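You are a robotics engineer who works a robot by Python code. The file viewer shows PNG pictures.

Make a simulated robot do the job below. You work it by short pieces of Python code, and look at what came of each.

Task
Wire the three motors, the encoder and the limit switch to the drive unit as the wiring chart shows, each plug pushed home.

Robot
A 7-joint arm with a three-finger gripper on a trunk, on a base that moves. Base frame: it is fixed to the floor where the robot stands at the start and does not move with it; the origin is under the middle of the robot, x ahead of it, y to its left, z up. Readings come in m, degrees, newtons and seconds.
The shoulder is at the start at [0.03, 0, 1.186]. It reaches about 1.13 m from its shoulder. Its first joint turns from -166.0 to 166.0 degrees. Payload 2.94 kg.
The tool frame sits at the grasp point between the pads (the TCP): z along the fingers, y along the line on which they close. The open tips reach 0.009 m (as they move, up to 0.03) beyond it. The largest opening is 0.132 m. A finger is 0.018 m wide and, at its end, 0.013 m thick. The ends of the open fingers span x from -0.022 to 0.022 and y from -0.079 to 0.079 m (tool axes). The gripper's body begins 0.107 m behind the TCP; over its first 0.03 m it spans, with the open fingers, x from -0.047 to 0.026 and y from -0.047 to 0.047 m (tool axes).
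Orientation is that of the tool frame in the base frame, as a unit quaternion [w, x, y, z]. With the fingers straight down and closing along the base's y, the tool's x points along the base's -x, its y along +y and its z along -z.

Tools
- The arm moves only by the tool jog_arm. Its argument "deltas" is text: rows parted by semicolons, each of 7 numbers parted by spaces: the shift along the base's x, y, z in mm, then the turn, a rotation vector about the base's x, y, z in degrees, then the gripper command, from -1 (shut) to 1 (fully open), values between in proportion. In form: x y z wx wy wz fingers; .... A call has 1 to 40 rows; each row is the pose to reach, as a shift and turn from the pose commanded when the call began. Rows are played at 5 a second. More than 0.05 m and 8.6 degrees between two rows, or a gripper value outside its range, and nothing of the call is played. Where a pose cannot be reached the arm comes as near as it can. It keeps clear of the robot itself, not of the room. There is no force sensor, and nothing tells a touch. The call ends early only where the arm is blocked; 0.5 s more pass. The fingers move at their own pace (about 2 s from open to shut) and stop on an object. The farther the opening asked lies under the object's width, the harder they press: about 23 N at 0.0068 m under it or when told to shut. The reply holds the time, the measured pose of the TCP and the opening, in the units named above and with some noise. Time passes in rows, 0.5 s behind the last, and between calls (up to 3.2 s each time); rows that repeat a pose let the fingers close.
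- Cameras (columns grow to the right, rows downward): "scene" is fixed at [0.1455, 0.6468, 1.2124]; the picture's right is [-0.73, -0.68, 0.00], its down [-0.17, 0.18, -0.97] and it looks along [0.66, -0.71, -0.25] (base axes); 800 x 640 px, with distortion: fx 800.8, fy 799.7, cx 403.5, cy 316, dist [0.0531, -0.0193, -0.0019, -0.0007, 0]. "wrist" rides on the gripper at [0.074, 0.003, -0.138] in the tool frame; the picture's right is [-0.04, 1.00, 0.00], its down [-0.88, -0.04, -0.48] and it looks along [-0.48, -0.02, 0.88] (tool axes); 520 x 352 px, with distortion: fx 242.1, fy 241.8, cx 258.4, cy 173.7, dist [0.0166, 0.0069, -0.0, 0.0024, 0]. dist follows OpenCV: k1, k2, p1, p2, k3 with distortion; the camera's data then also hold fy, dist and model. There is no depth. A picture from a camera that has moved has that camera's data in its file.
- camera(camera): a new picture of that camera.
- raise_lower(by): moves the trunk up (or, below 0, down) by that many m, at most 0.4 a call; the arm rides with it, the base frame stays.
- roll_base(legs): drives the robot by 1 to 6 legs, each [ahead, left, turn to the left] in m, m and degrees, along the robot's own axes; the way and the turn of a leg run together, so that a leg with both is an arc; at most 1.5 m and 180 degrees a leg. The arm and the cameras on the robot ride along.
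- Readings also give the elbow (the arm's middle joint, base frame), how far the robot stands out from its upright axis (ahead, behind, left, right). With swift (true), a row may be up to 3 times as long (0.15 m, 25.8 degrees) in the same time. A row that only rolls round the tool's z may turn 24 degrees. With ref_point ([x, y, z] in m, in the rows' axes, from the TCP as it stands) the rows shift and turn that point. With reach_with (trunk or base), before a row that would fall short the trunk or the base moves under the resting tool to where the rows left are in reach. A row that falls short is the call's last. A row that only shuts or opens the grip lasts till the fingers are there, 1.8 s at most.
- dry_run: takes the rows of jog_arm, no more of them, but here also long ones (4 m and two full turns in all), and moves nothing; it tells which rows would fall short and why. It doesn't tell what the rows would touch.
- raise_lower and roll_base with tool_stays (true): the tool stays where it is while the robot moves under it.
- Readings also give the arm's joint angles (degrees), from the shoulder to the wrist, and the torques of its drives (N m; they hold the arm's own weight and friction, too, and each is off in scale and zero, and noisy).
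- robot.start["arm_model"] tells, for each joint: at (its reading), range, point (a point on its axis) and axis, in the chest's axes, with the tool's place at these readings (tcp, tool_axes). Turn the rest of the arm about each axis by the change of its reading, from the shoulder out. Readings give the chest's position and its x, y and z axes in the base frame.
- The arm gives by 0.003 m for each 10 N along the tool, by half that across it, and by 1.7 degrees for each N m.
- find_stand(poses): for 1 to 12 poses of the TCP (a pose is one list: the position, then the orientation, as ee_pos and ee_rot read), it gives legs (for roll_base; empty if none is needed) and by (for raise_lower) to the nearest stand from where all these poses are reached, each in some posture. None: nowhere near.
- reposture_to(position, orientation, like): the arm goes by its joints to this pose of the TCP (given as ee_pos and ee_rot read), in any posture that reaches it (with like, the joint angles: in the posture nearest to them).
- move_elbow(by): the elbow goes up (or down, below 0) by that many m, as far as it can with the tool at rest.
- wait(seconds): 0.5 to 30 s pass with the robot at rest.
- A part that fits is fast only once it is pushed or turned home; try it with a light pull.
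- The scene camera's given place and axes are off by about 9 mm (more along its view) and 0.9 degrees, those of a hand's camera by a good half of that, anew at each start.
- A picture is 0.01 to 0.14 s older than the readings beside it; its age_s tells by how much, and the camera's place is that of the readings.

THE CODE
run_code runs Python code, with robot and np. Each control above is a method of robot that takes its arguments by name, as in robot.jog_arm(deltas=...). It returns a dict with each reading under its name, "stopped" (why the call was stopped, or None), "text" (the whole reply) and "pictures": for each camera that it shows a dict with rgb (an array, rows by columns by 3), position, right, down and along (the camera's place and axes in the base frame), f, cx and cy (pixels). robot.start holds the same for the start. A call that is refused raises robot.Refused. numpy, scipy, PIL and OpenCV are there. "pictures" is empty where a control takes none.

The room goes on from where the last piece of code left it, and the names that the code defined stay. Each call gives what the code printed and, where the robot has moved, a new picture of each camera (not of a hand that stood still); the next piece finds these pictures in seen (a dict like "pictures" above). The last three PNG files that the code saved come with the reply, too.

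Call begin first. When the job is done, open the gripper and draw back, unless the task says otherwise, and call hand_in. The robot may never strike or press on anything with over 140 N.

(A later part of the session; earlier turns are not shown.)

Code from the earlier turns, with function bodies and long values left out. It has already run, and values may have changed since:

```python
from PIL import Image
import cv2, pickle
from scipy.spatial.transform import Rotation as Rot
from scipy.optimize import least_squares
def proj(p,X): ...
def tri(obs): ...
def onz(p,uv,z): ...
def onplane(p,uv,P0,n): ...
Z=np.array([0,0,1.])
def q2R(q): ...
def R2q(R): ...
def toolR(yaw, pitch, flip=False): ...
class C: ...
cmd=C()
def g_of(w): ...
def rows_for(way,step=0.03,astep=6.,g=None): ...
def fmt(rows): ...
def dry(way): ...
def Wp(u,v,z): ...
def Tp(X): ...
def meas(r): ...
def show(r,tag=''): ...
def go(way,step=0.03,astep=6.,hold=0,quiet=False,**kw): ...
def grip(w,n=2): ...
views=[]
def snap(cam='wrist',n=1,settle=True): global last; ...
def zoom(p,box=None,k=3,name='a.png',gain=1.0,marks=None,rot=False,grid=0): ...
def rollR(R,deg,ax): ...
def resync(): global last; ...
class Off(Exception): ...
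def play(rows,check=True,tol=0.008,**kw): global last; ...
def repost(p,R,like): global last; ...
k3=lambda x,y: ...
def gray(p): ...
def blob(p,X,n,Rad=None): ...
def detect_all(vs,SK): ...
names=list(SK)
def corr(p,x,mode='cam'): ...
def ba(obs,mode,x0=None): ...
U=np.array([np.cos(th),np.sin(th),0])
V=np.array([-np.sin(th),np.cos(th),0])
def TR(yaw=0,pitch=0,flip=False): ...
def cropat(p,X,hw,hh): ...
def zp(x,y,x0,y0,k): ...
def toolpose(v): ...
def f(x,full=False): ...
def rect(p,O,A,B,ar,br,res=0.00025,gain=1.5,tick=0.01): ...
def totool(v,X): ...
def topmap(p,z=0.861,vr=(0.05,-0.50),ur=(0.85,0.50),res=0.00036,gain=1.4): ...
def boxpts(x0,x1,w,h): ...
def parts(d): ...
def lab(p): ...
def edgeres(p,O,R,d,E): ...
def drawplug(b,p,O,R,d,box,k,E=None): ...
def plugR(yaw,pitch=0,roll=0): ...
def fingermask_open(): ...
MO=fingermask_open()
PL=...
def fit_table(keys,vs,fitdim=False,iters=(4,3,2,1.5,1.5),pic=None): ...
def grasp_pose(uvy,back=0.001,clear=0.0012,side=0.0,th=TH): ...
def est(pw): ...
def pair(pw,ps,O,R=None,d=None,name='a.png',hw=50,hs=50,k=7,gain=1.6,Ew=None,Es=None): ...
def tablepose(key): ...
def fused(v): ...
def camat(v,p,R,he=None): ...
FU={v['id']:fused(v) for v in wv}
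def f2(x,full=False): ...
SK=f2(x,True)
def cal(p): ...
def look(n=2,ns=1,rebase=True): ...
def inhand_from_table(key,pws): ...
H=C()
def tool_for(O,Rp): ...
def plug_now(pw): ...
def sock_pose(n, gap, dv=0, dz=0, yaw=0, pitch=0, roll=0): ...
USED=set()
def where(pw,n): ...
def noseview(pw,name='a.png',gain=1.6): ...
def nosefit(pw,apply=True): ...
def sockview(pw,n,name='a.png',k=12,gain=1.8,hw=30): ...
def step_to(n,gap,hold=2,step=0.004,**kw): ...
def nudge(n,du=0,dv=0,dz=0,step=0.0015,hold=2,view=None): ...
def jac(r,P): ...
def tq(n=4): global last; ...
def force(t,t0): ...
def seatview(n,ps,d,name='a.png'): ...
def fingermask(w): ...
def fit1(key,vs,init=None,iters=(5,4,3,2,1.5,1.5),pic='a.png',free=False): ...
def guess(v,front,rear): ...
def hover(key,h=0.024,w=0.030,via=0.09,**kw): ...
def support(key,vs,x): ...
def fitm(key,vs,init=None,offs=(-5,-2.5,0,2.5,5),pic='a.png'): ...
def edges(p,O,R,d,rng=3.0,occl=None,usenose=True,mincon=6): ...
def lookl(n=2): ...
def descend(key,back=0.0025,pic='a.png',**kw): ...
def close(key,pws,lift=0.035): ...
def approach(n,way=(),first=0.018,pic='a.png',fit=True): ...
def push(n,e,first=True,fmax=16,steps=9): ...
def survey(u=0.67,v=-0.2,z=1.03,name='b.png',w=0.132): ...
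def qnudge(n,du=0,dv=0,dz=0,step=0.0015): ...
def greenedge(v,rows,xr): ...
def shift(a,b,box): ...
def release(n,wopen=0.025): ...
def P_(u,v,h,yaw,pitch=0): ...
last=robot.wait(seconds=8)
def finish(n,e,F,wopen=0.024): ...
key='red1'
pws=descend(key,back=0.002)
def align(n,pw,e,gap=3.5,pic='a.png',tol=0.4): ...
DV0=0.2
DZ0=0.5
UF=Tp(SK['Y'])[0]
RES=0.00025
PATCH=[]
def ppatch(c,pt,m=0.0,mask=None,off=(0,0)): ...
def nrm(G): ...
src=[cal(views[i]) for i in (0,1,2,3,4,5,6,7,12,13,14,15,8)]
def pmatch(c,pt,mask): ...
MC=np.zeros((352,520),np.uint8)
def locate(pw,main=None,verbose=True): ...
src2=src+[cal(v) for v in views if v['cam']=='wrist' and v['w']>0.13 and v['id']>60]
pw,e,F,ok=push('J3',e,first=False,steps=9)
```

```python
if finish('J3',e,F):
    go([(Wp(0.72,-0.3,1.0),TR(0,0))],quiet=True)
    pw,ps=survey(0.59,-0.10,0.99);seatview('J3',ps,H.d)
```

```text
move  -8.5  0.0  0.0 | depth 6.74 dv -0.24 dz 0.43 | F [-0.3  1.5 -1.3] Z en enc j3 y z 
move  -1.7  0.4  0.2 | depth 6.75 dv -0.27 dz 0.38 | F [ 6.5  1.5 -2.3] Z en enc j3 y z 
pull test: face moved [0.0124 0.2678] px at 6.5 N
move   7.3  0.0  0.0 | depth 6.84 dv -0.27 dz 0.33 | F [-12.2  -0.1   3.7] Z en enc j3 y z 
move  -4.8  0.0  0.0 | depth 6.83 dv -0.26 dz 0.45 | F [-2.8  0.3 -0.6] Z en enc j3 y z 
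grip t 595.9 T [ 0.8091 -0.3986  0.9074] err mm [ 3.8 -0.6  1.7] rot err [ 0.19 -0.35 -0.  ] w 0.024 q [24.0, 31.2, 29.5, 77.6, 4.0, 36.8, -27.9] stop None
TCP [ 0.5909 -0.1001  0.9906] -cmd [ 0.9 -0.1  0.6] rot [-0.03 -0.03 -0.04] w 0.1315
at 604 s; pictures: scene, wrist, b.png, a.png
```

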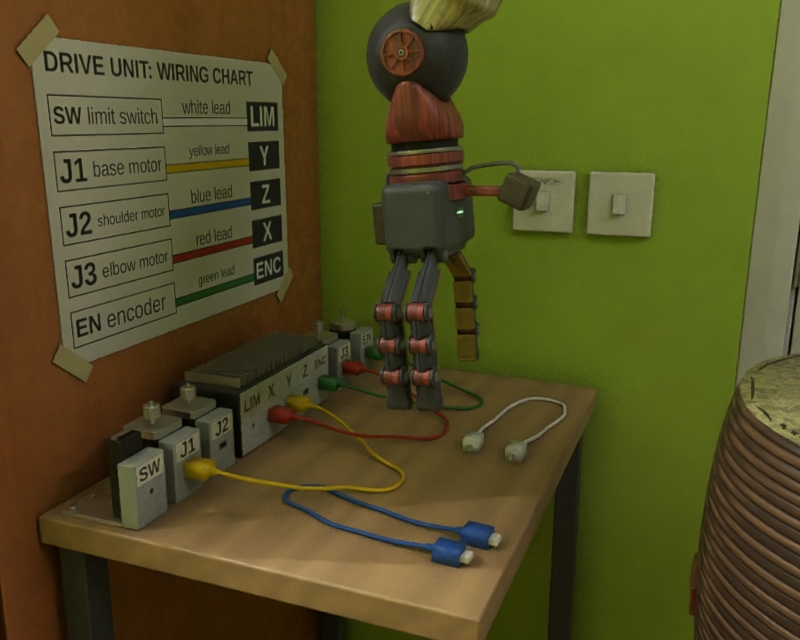

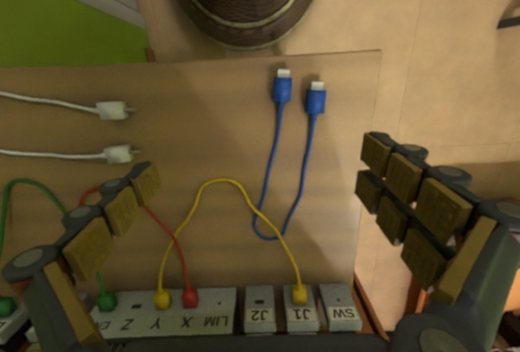

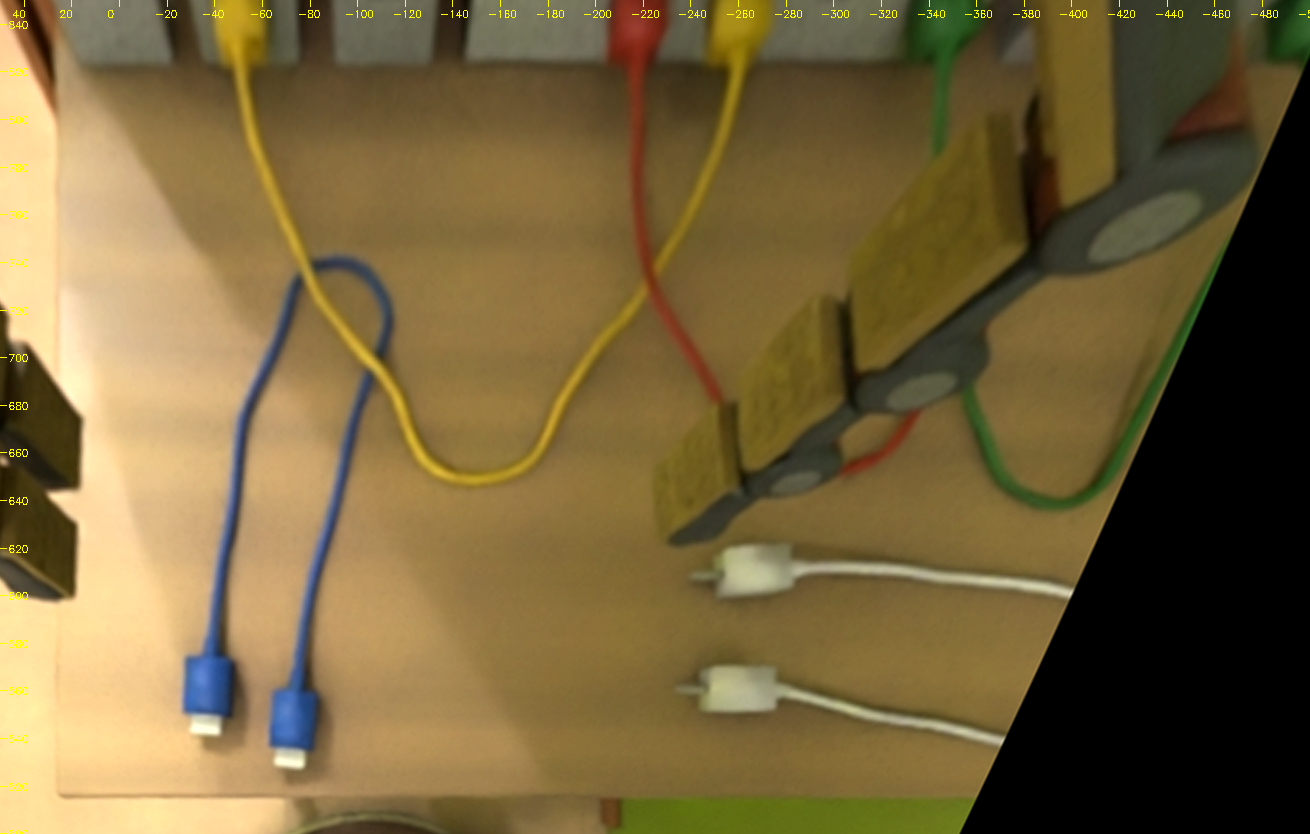

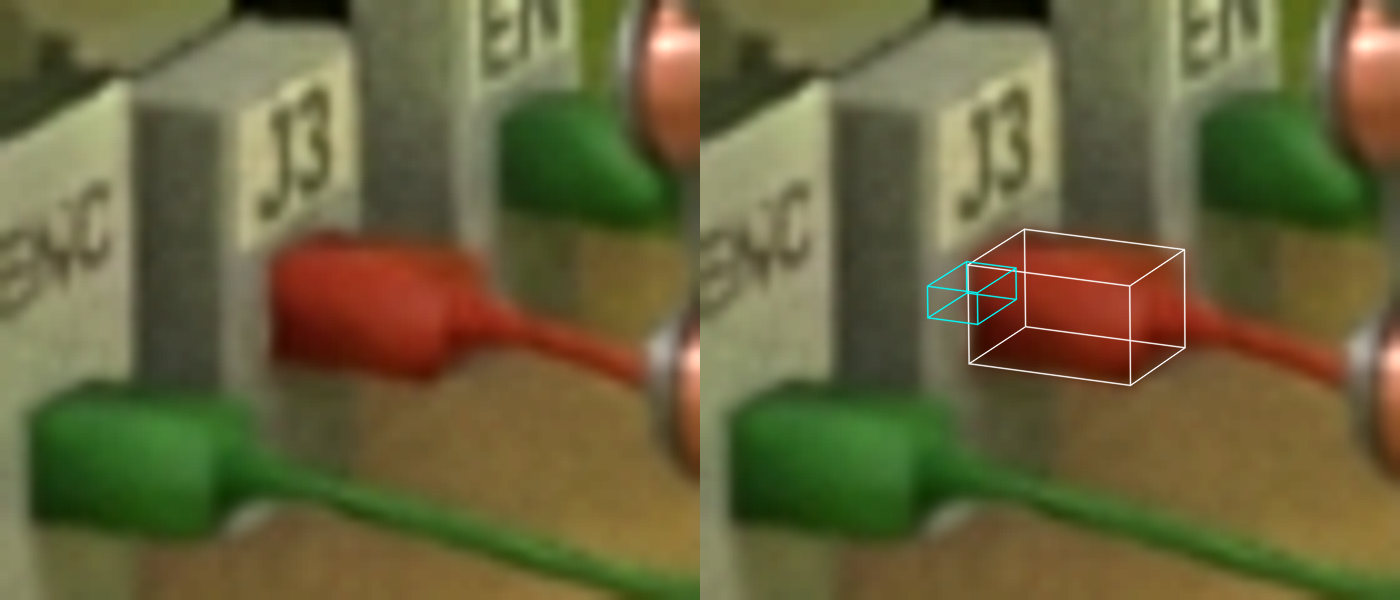

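```python
pw_a,ps_a=pw,ps
fitm('blue2',[pw,ps],guess(pw,(283,78),(282,100)),offs=(-2,0,2),pic=None)
key='blue1';fitm(key,[pw,ps],guess(pw,(317,90),(315,112)),offs=(-2,0,2),pic=None)
if PL[key][2]<0: PL[key][2]+=360
grip(0.025,n=3)
go([(Wp(0.59,-0.06,0.99),TR(85,2))],quiet=True)
pw=hover(key,back=0.002,w=0.025,side=-0.0015);fitm(key,[pw,pw_a,ps_a],offs=(-1,0,1),pic='b.png');print(last['joint angles'])
```

```text
[np.float64(73.7), np.float64(73.7), np.float64(73.7)]
blue2 [  0.535   -0.0716 175.2222  -0.      -0.0001   0.    ] rms 0.30 [44, 51]
[np.float64(74.6), np.float64(74.6), np.float64(74.6)]
blue1 [  0.5491  -0.0358 176.6453  -0.      -0.0002  -0.    ] rms 0.26 [41, 54]
grip t 605.9 T [ 0.593  -0.1004  0.9918] err mm [ 2.2 -0.3  1.2] rot err [-0.25 -0.08 -0.17] w 0.0252 q [-4.9, -1.5, 35.3, 112.6, 0.5, 39.3, 3.9] stop None
TCP [ 0.5746 -0.035   0.9063] -cmd [-1.   0.8 -0.5] rot [-0.    0.22 -0.08] w 0.0252
[np.float64(104.1), np.float64(104.1), np.float64(104.1)]
blue1 [  0.5494  -0.0356 177.1985  -0.      -0.0001   0.0001] rms 0.37 [58, 41, 54]
[-13.8, 4.0, 43.8, 109.3, 3.3, 27.8, -166.5]
at 615 s; pictures: scene, wrist, b.png
```

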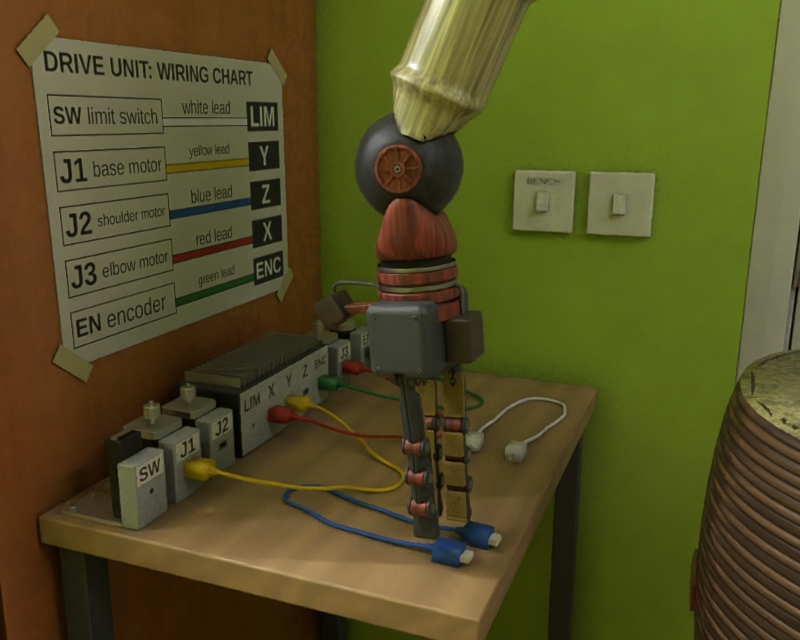

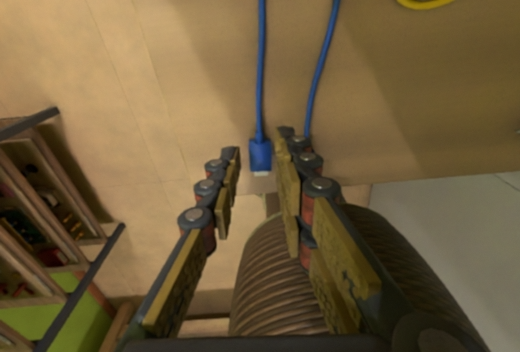

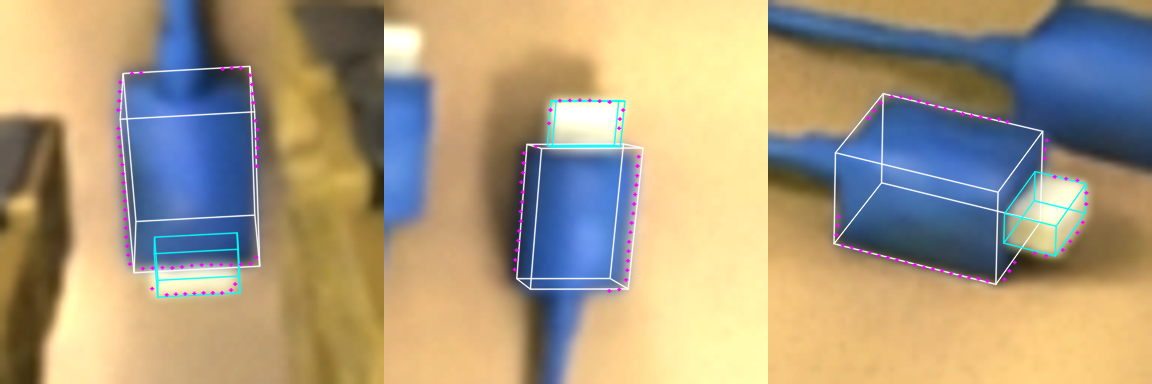

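```python
fit1(key,[pw],iters=(1.5,1.5),pic=None)
pws=descend(key,back=0.002,side=-0.001)
close(key,pws,lift=0.04)
go([P_(0.56,-0.025,0.12,165),P_(0.585,-0.02,0.22,130),P_(0.62,-0.04,0.29,90)],step=0.012,hold=2,quiet=True)
```

```text
blue1 [  0.55    -0.035  176.0057   0.      -0.      -0.    ] rms 0.21 [63]
TCP [ 0.5758 -0.0368  0.8845] -cmd [-0.6 -1.   1.2] w 0.0252 
blue1 [  0.5489  -0.0358 175.7117   0.      -0.      -0.    ] rms 0.19 [68]
grasp error (tool mm) [-0.4 -0.1  1.7]
TCP [ 0.5758 -0.0358  0.8827] -cmd [ 0.4  0.8 -0.1] w 0.0252 
blue1 [  0.549   -0.0349 175.8745   0.      -0.      -0.    ] rms 0.19 [67]
grasp error (tool mm) [-0.4  0.8 -0. ]
blue1 [  0.549   -0.0349 175.9398   0.      -0.      -0.    ] rms 0.19 [68]
grip t 619.5 T [ 0.578  -0.0364  0.8836] err mm [ 2.3 -0.6  0.9] rot err [ 0.03  0.2  -0.01] w 0.018 q [-13.7, 6.5, 45.5, 107.9, 3.6, 24.8, -166.5] stop None
TCP [ 0.5763 -0.0356  0.8832] -cmd [0.5 0.2 0.5] w 0.018 
[[-24.4564   0.9247  26.9921]
 [-24.8739   1.1024  27.5493]]
in hand [-24.6651  -0.4     27.2707] pitch 5.052052733863889
at 627 s; pictures: scene, wrist, a.png
```

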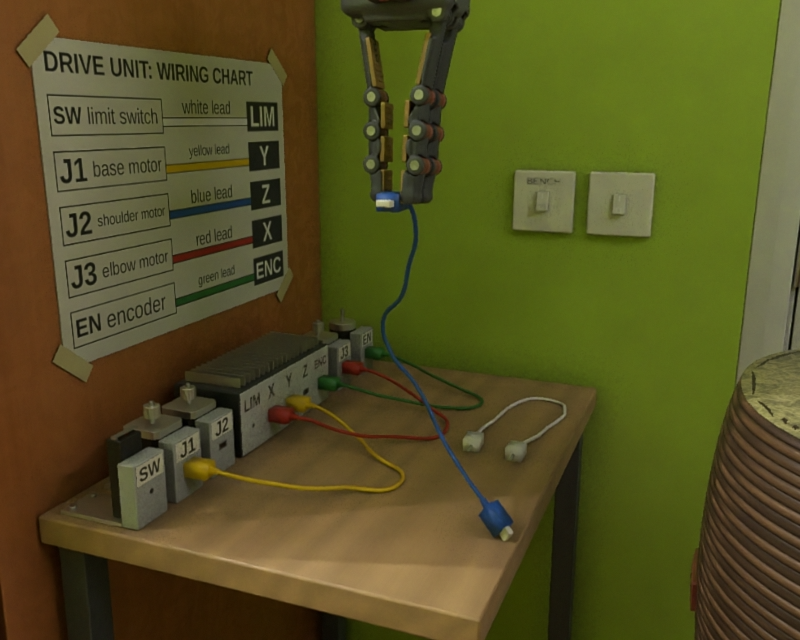

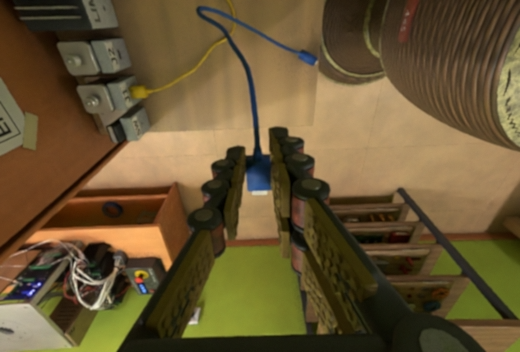

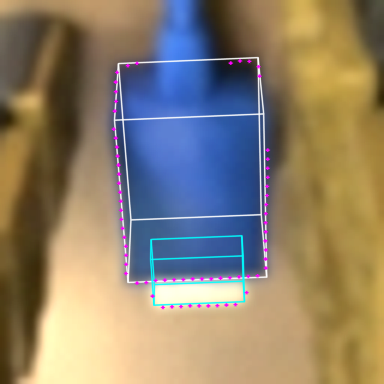

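```python
T=[]
for u,v,h,y in ((0.72,-0.07,0.28,50),(0.80,-0.11,0.27,15),(0.81,-0.22,0.235,-5),(0.805,-0.2887,0.15,-5)):
    go([P_(u,v,h,y)],step=0.008,hold=2,quiet=True)
    ps=snap('scene');T.append(zoom(ps,(400,450,530,580),3,None,1.3))
Image.fromarray(np.hstack(T)).save('a.png')
```

```text
at 642 s; pictures: scene, wrist, a.png
```

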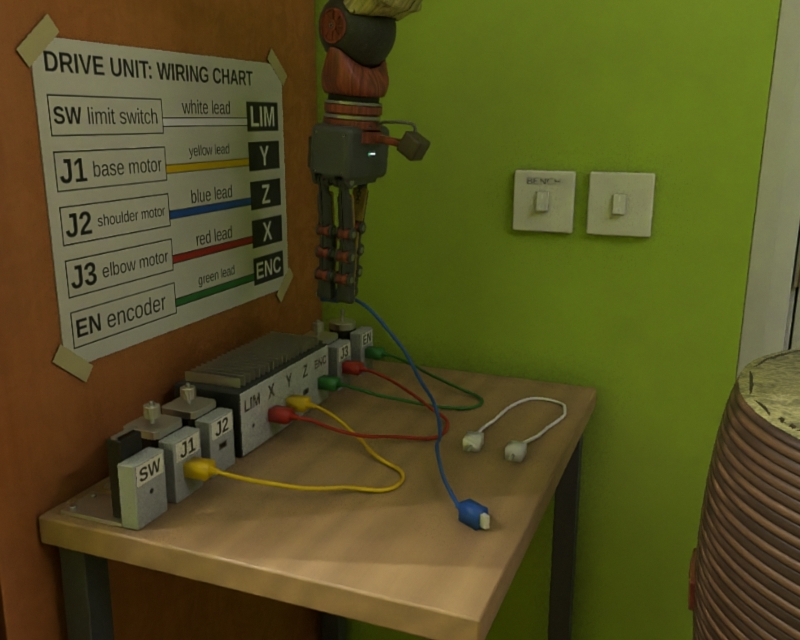

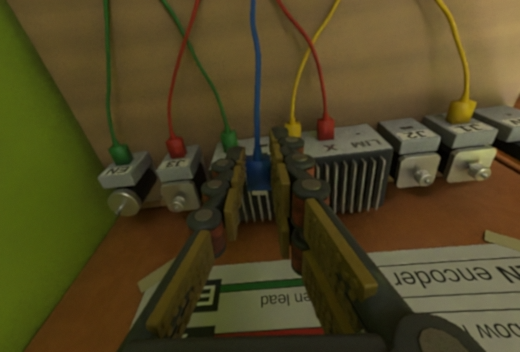

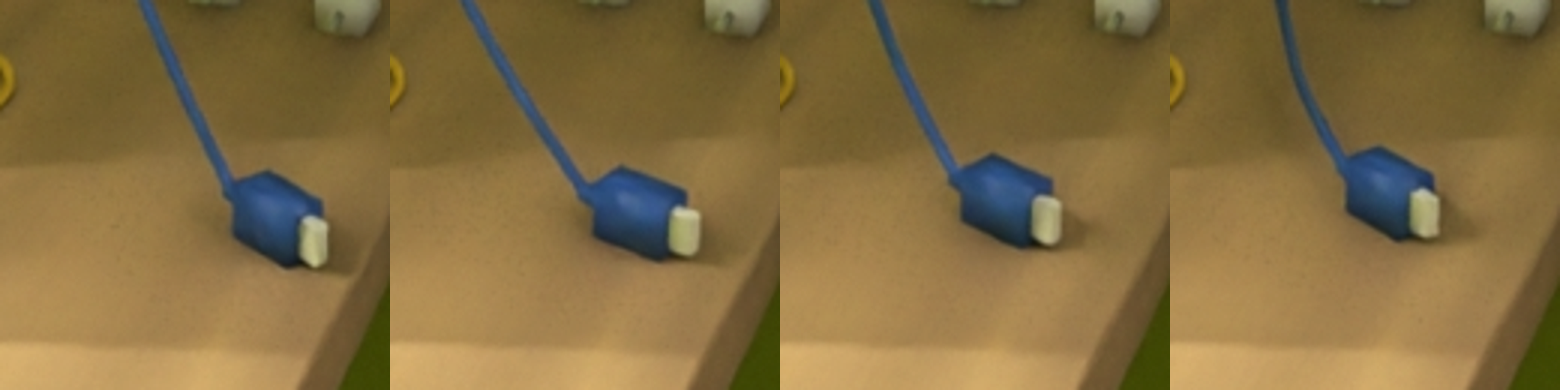

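```python
go([P_(0.76,-0.23,0.26,-20),P_(0.68,-0.16,0.34,-30),P_(0.64,-0.135,0.38,-30)],step=0.01,quiet=True)
go([P_(0.635,-0.135,0.425,-30)],step=0.004,hold=3,quiet=True);last=robot.wait(seconds=8)
pw,ps=look(ns=1)
Image.fromarray(np.hstack([zoom(ps,(400,400,560,560),4,None,1.3,grid=10),zoom(pw,(170,0,330,160),4,None,1.3,grid=10)])).save('a.png')
```

```text
TCP [ 0.6109 -0.1227  1.307 ] -cmd [-1.  -1.5 -0.9] rot [0.01 0.25 0.33] w 0.018
at 662 s; pictures: scene, wrist, a.png
```

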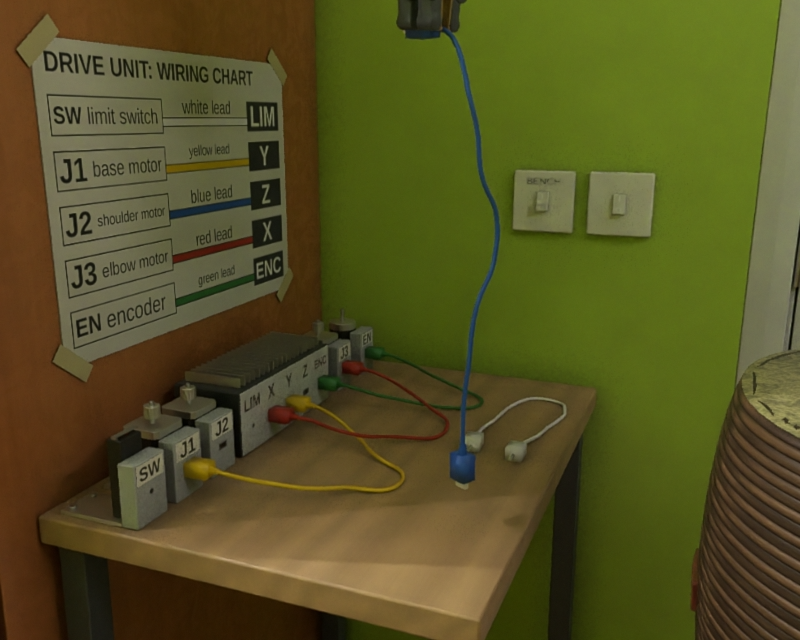

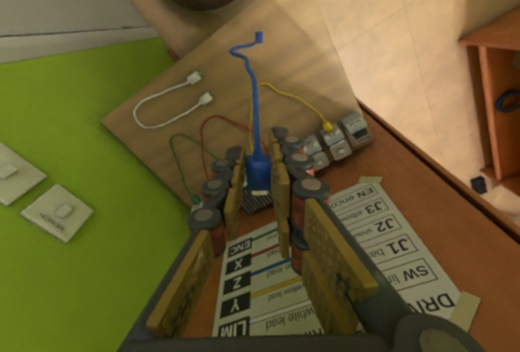

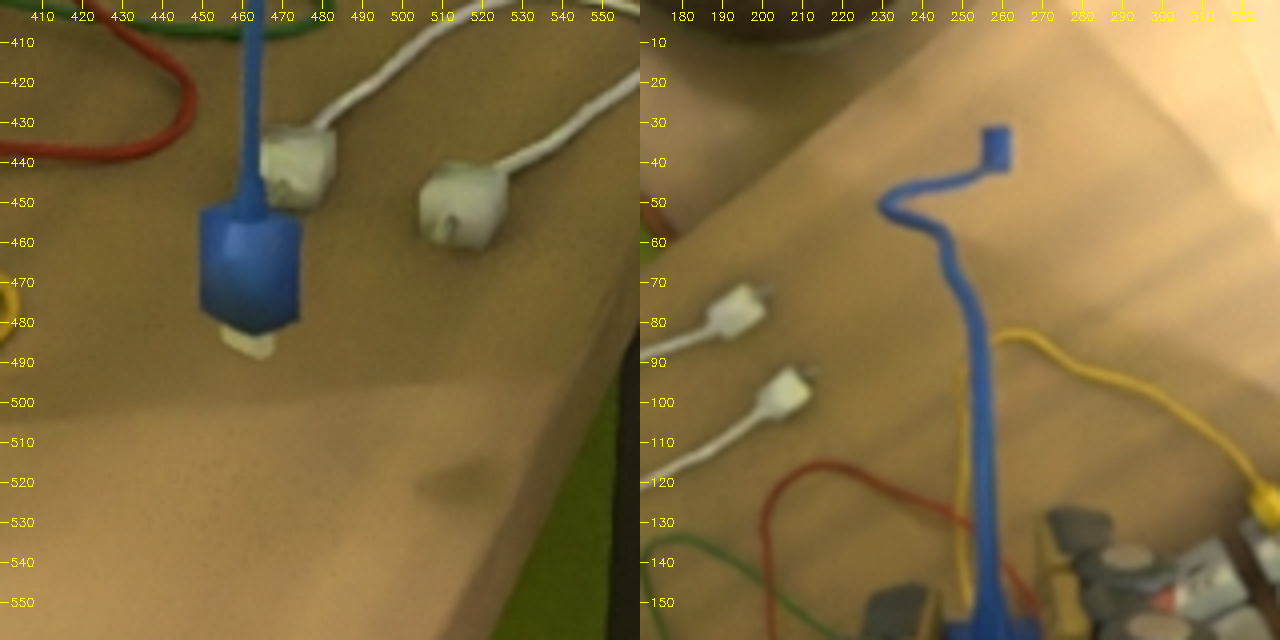

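```python
X,err=tri([(ps,(462,467)),(pw,(258.5,36.5))]);print(Tp(X),err);off=(X-plug_now(pw)[0])@plug_now(pw)[1];print(off)
def above(u,v,h,y):
    o=Tp(plugR(y)@np.array([off[0],off[1],0]));return P_(u-o[0],v-o[1],h,y)
go([above(0.575,-0.10,0.425,y) for y in (-50,-75,-100,-120)],step=0.004,astep=2.5,hold=3,quiet=True);last=robot.wait(seconds=8)
pw,ps=look(ns=1)
Image.fromarray(np.hstack([zoom(ps,(400,400,560,560),4,None,1.3,grid=10),zoom(pw,(170,0,330,160),4,None,1.3,grid=10)])).save('a.png')
```

```text
[ 0.5682 -0.0934  0.9088] [array([0.4, 0. ]), array([0.1, 0.1])]
[-0.077   0.0055 -0.3734]
TCP [ 0.5459 -0.1408  1.3074] -cmd [ 0.4 -0.  -0.6] rot [0.07 0.17 0.02] w 0.018
at 678 s; pictures: scene, wrist, a.png
```

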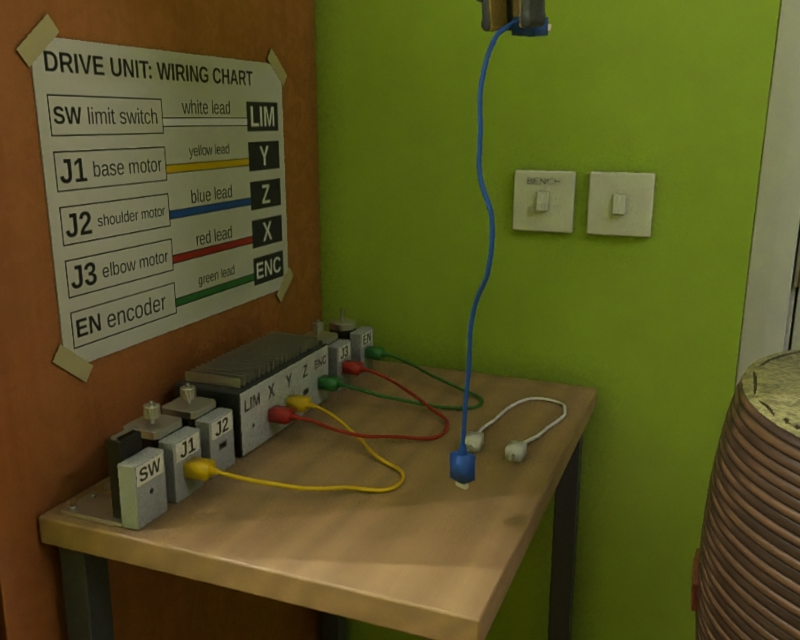

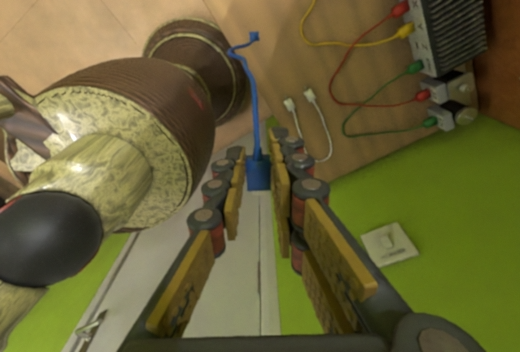

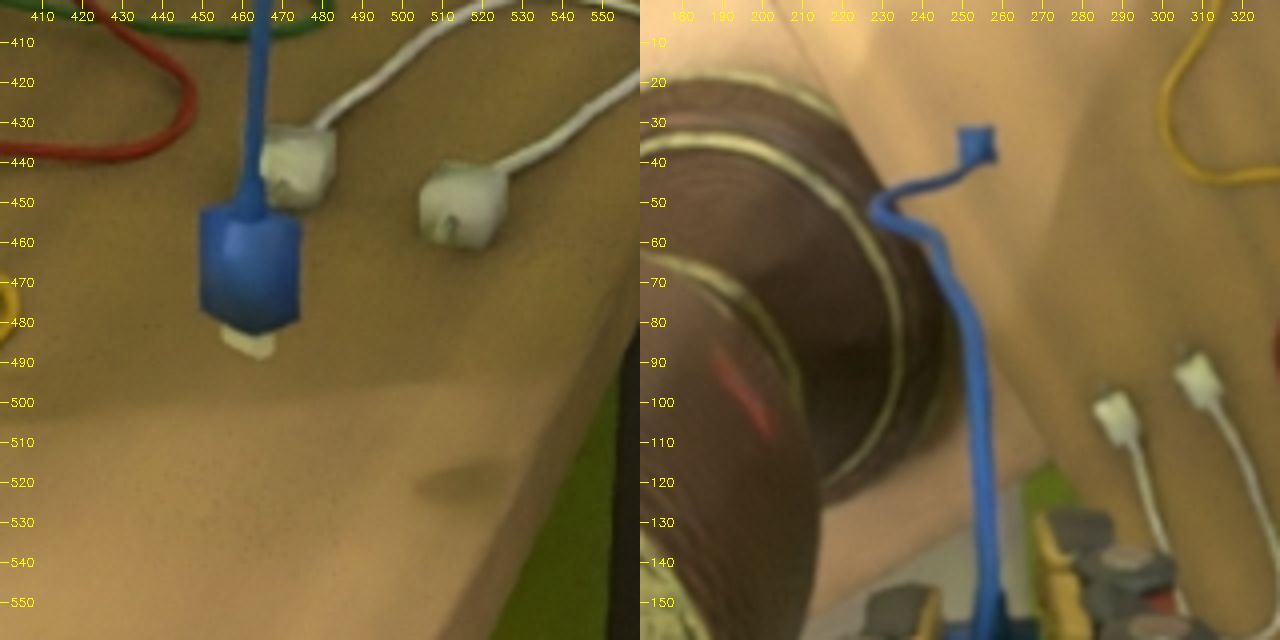

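```python
go([above(0.578,-0.125,0.425,y) for y in (-90,-50,-10,25)],step=0.005,astep=3,hold=3,quiet=True);last=robot.wait(seconds=5)
T=[];ps=snap('scene');T.append(zoom(ps,(400,420,520,540),3,None,1.3))
for d_,h in ((0,0.392),(0.045,0.372),(0.10,0.335)):
    go([above(0.578+d_*0.5,-0.125+d_*0.866,h,25)],step=0.004,hold=3,quiet=True)
    ps=snap('scene');T.append(zoom(ps,(400,420,520,540),3,None,1.3))
Image.fromarray(np.hstack(T)).save('a.png')
```

```text
at 706 s; pictures: scene, wrist, a.png
```

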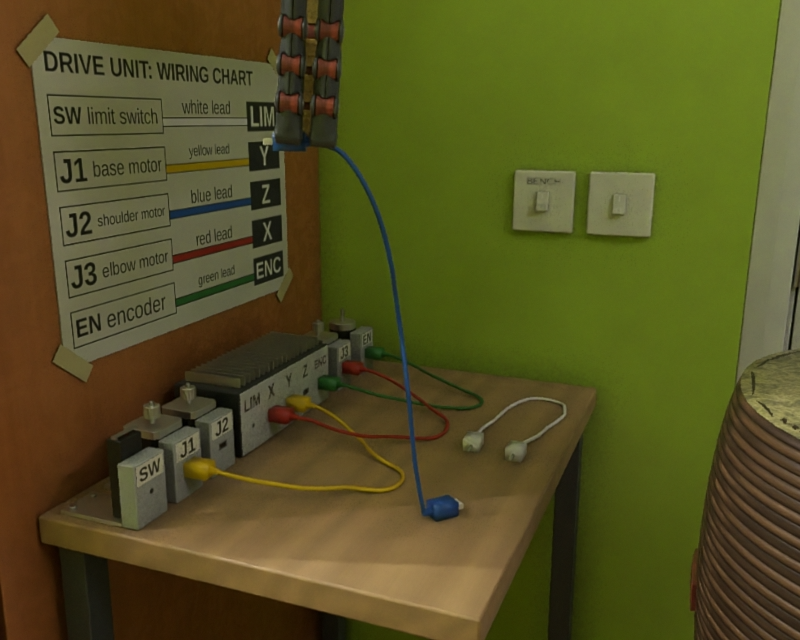

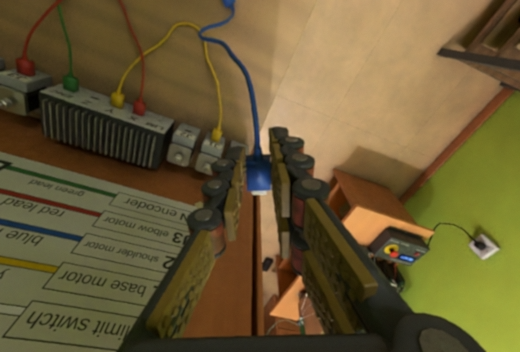

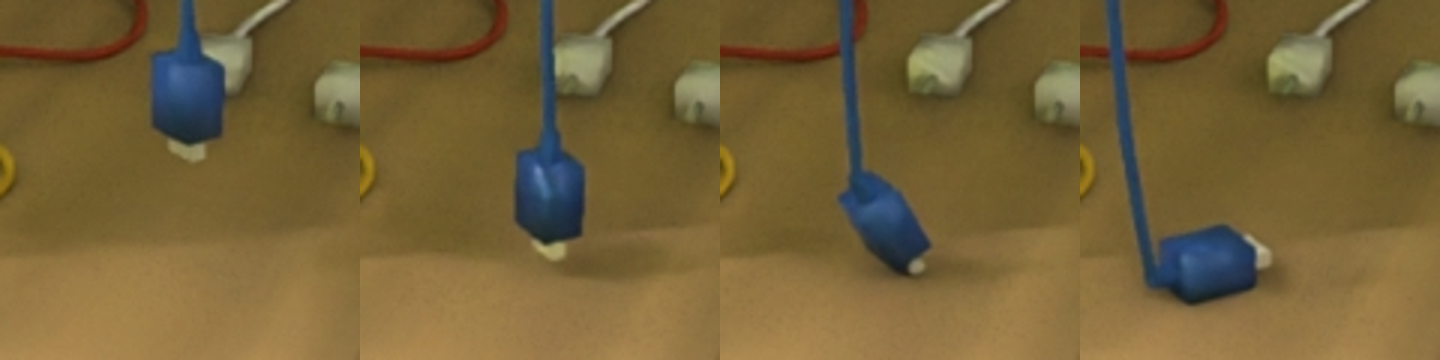

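```python
go([P_(0.76,-0.10,0.265,15),P_(0.79,-0.20,0.19,0),P_(0.795,-0.2887,0.10,0)],step=0.012,quiet=True)
def align(n,pw,e,gap=3.5,pic='a.png',tol=0.45):
    c=np.array([-gap,DV0,DZ0])-e
    pw,e=nudge(n,c[0],0.8*c[1],0.8*c[2],step=0.003)
    sockview(pw,n,pic);return pw,e
pw,e=approach('Z',[P_(0.80,-0.2887,0.055,0)])
```

```text
locate Z(-0.1,-0.0) LIM(0.1,0.0) J2(-0.0,0.0) en(0.1,-0.1) j3(-0.0,-0.0) j3(-0.0,-0.0) j3(-0.0,-0.0) z(-0.1,-0.0) lim(0.1,0.0) lim(0.1,0.0) lim(0.1,-0.1) j2(-0.2,-0.1) shift [-0.19 -0.42  0.18]
nose tip - Z: du -18.14 dv 0.37 dz -0.06 mm; yaw -0.18 pitch -0.02 roll -0.00
nose: y centre -0.28 width 11.66 (con 2 4); tip 7.88 (model 7.50, con 4); body edge 3.27 (con 9)
locate LIM(0.0,0.0) J2(-0.1,0.0) en(0.0,-0.2) j3(-0.1,-0.1) j3(0.0,-0.1) j3(-0.0,-0.1) z(-0.1,-0.0) lim(0.1,0.1) lim(0.2,0.1) lim(0.2,0.0) shift [-0.86  0.12 -0.18]
nose tip - Z: du -8.62 dv 0.28 dz 0.68 mm; yaw -0.20 pitch -0.06 roll -0.05
locate LIM(-0.1,0.1) J2(0.1,0.1) j3(0.0,-0.2) j3(-0.0,-0.1) j3(-0.0,-0.1) z(-0.0,-0.1) x(-0.1,-0.1) lim(-0.1,0.0) lim(-0.0,0.1) lim(0.1,0.0) shift [-0.46 -0.64 -0.03]
lag [-0.29  0.39  0.22] torques [0.37, -29.08, -24.38, -10.6, 0.04, -0.27, 0.21]
nose tip - Z: du -3.22 dv -0.16 dz 0.29 mm; yaw -0.18 pitch -0.03 roll -0.03
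at 719 s; pictures: scene, wrist, b.png, a.png
```

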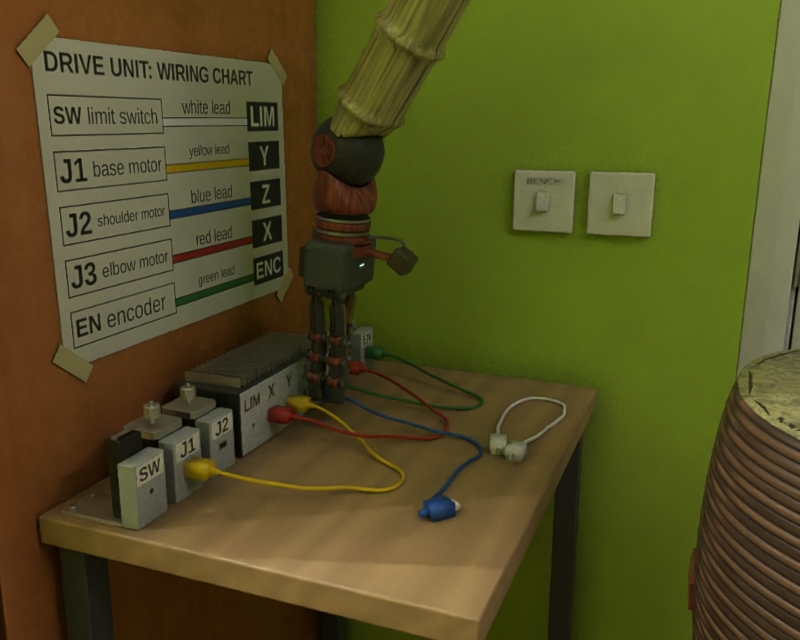

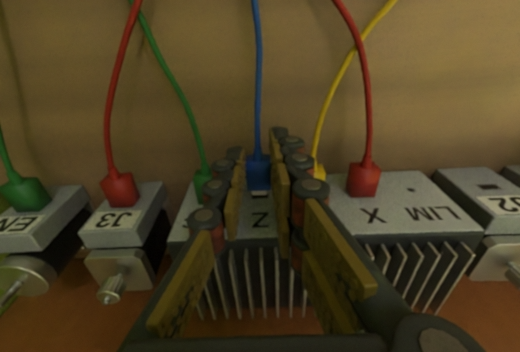

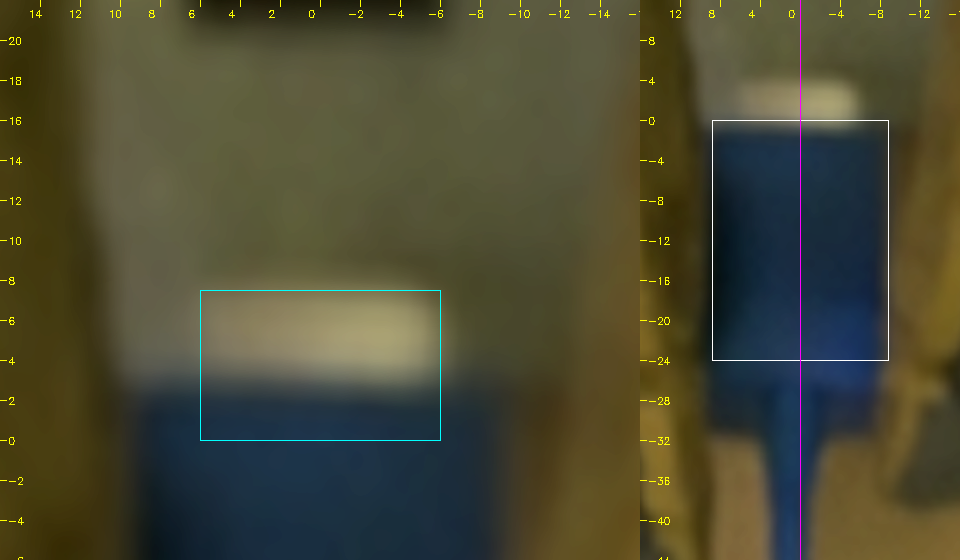

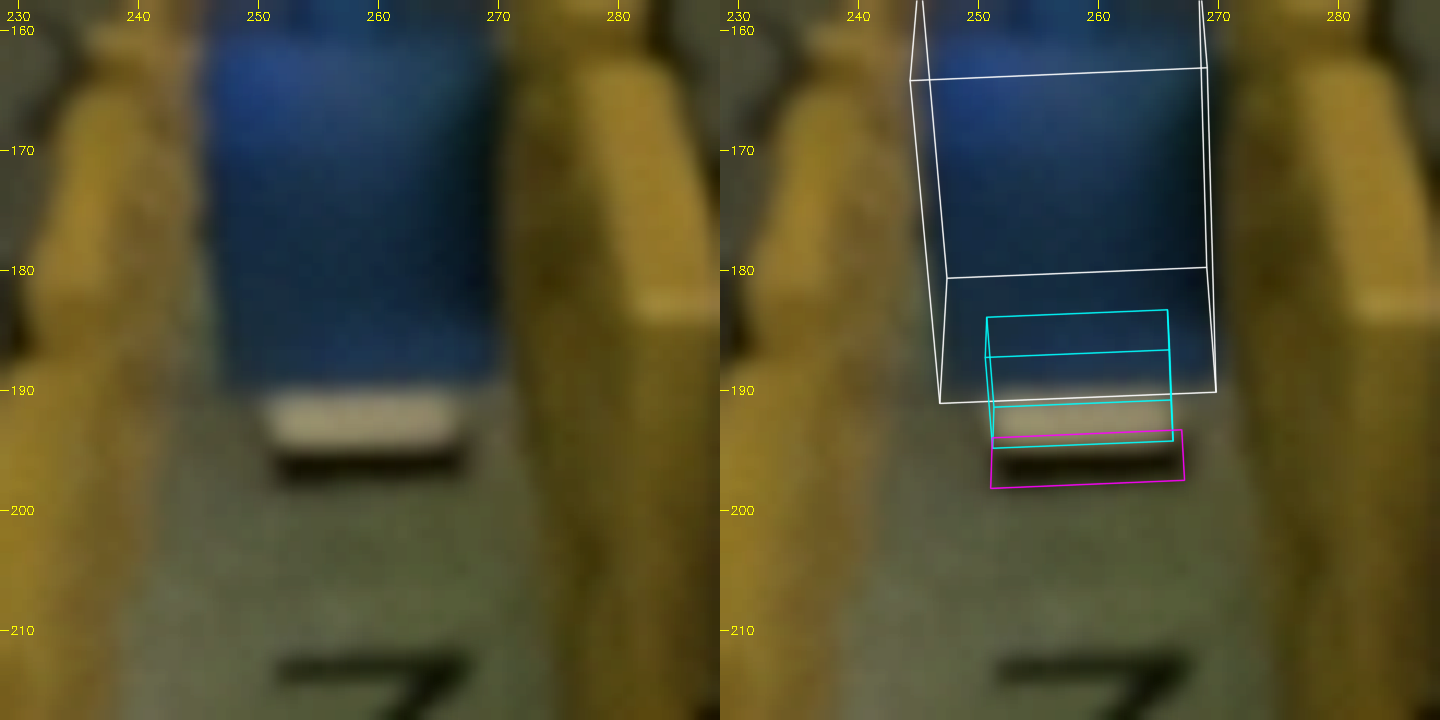

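```python
H.T0=tq(3)
pw,e,F=qnudge('Z',1.8,0.2,0.15)
if abs(e[1]-0.1)>0.6 or abs(e[2]-0.5)>0.6: pw,e,F=qnudge('Z',0.6,0.7*(0.1-e[1]),0.7*(0.5-e[2]))
pw,e,F,ok=push('Z',e,first=False,steps=9);sockview(pw,'Z')
```

```text
move   1.8  0.2  0.1 | depth -1.58 dv 0.23 dz 0.69 | F [ 0.1  0.3 -0.2] J2 LIM j3 lim x z 
move   3.4  0.0  0.0 | depth 1.05 dv 0.16 dz 0.58 | F [-2.5  0.2 -0.6] J2 LIM j3 lim x z 
move   2.5  0.0  0.0 | depth 2.14 dv 0.30 dz 0.68 | F [-6.8 -1.2 -0.4] J2 LIM j3 lim x z 
move   2.5  0.0 -0.5 | depth 3.43 dv 0.25 dz 0.61 | F [-8.9 -0.4  2.1] J2 LIM j3 lim x z 
move   2.5  0.0  0.0 | depth 6.83 dv 0.14 dz 0.56 | F [-7.1 -1.   1.4] LIM j3 lim x z 
move   2.5  0.0  0.0 | depth 7.59 dv 0.13 dz 0.50 | F [-10.2  -0.5   2.9] LIM j3 lim x z 
move   2.5  0.0  0.0 | depth 7.95 dv 0.12 dz -0.29 | F [-16.6  -0.5   3.4] LIM j3 lim x z 
home
at 738 s; pictures: scene, wrist, a.png
```

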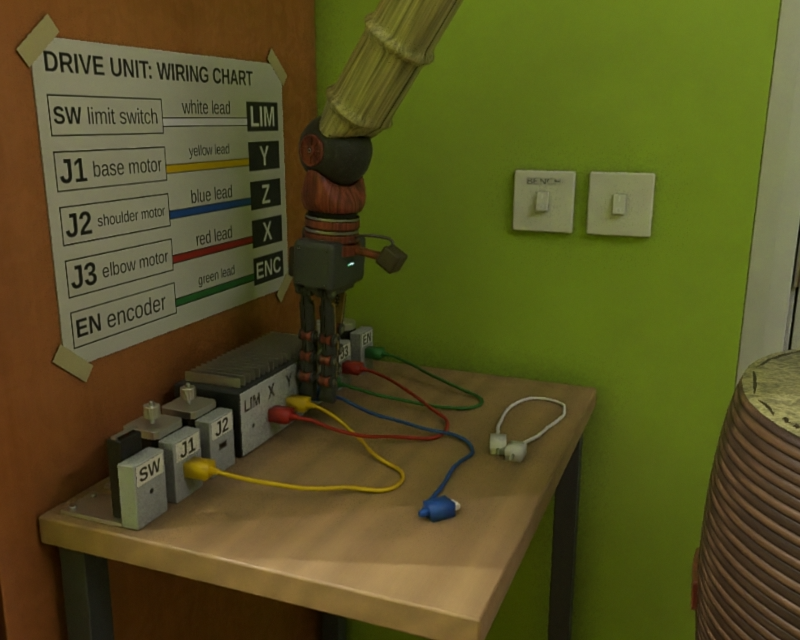

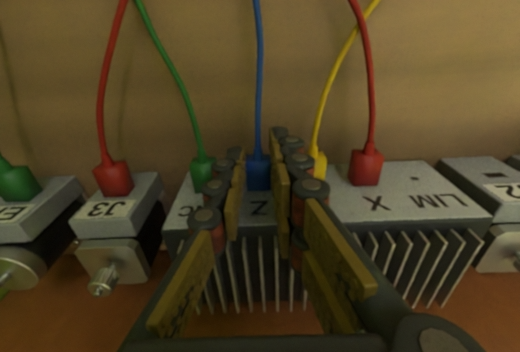

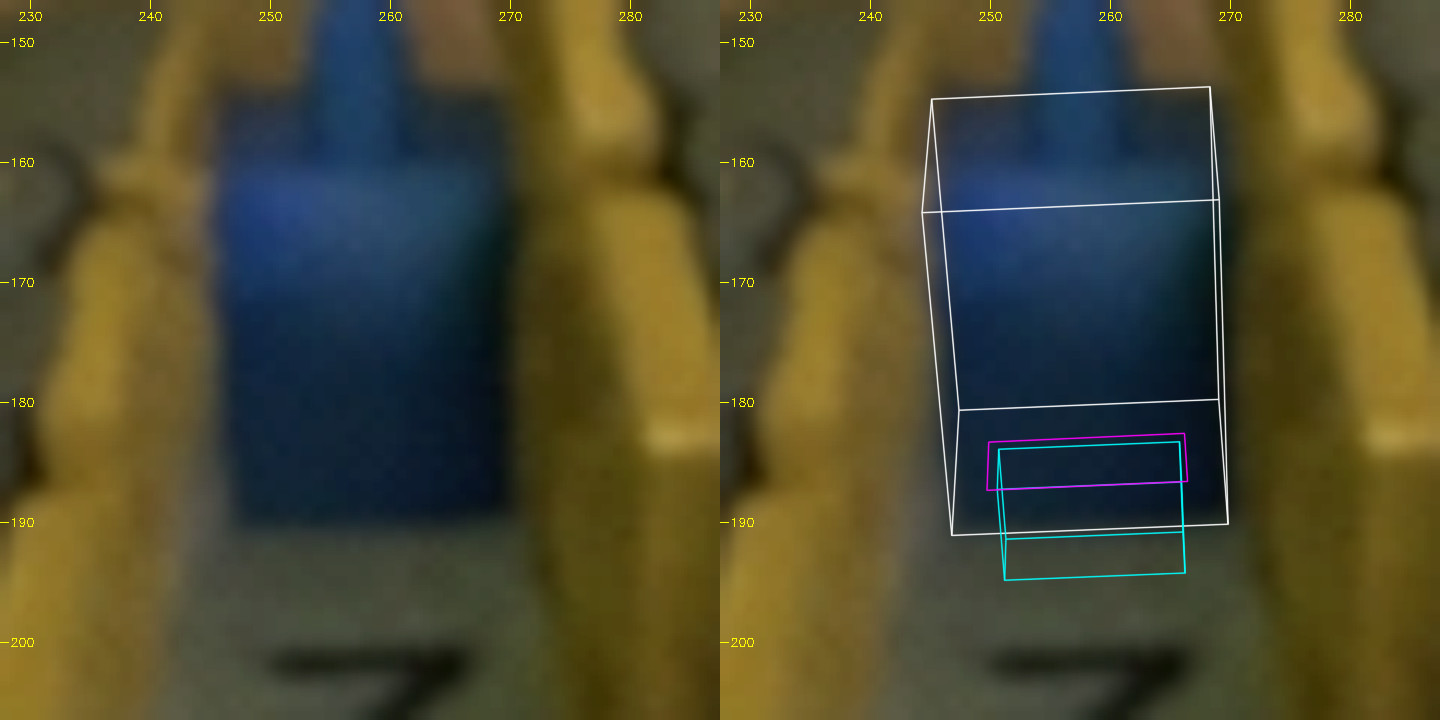

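```python
if finish('Z',e,F):
    pw,ps=survey(0.585,-0.18,0.96);seatview('Z',ps,H.d,name=None)
    Image.fromarray(np.hstack([zoom(pw,(130,40,400,200),4,None,1.3,grid=10),seatview('Z',ps,H.d,name=None)[:,700:][np.linspace(0,599,640).astype(int)][:,100:600]])).save('a.png')
```

```text
move  -7.4  0.0  0.0 | depth 7.82 dv 0.10 dz -0.15 | F [ 2.7  0.7 -2.8] LIM j3 lim x z 
move  -0.3  0.2 -0.2 | depth 7.81 dv 0.10 dz -0.13 | F [ 3.   0.9 -3. ] LIM j3 lim x z 
pull test: face moved [ 0.0124 -0.023 ] px at 3.0 N
move   5.8  0.0  0.0 | depth 7.81 dv 0.12 dz -0.22 | F [-9.4 -0.6  2.4] LIM j3 lim x z 
move  -3.5  0.0  0.0 | depth 7.88 dv 0.09 dz -0.17 | F [-1.9 -1.8 -1.2] LIM j3 lim x z 
grip t 748.8 T [ 0.8078 -0.2883  0.9067] err mm [ 2.3 -0.4  1.7] rot err [-0.02 -0.02  0.07] w 0.0239 q [14.4, 26.3, 33.2, 82.4, 2.6, 33.1, -17.0] stop None
TCP [ 0.5875 -0.1811  0.9598] -cmd [ 2.5 -1.1 -0.2] rot [ 0.03 -0.41  0.18] w 0.1321
at 754 s; pictures: scene, wrist, b.png, a.png
```

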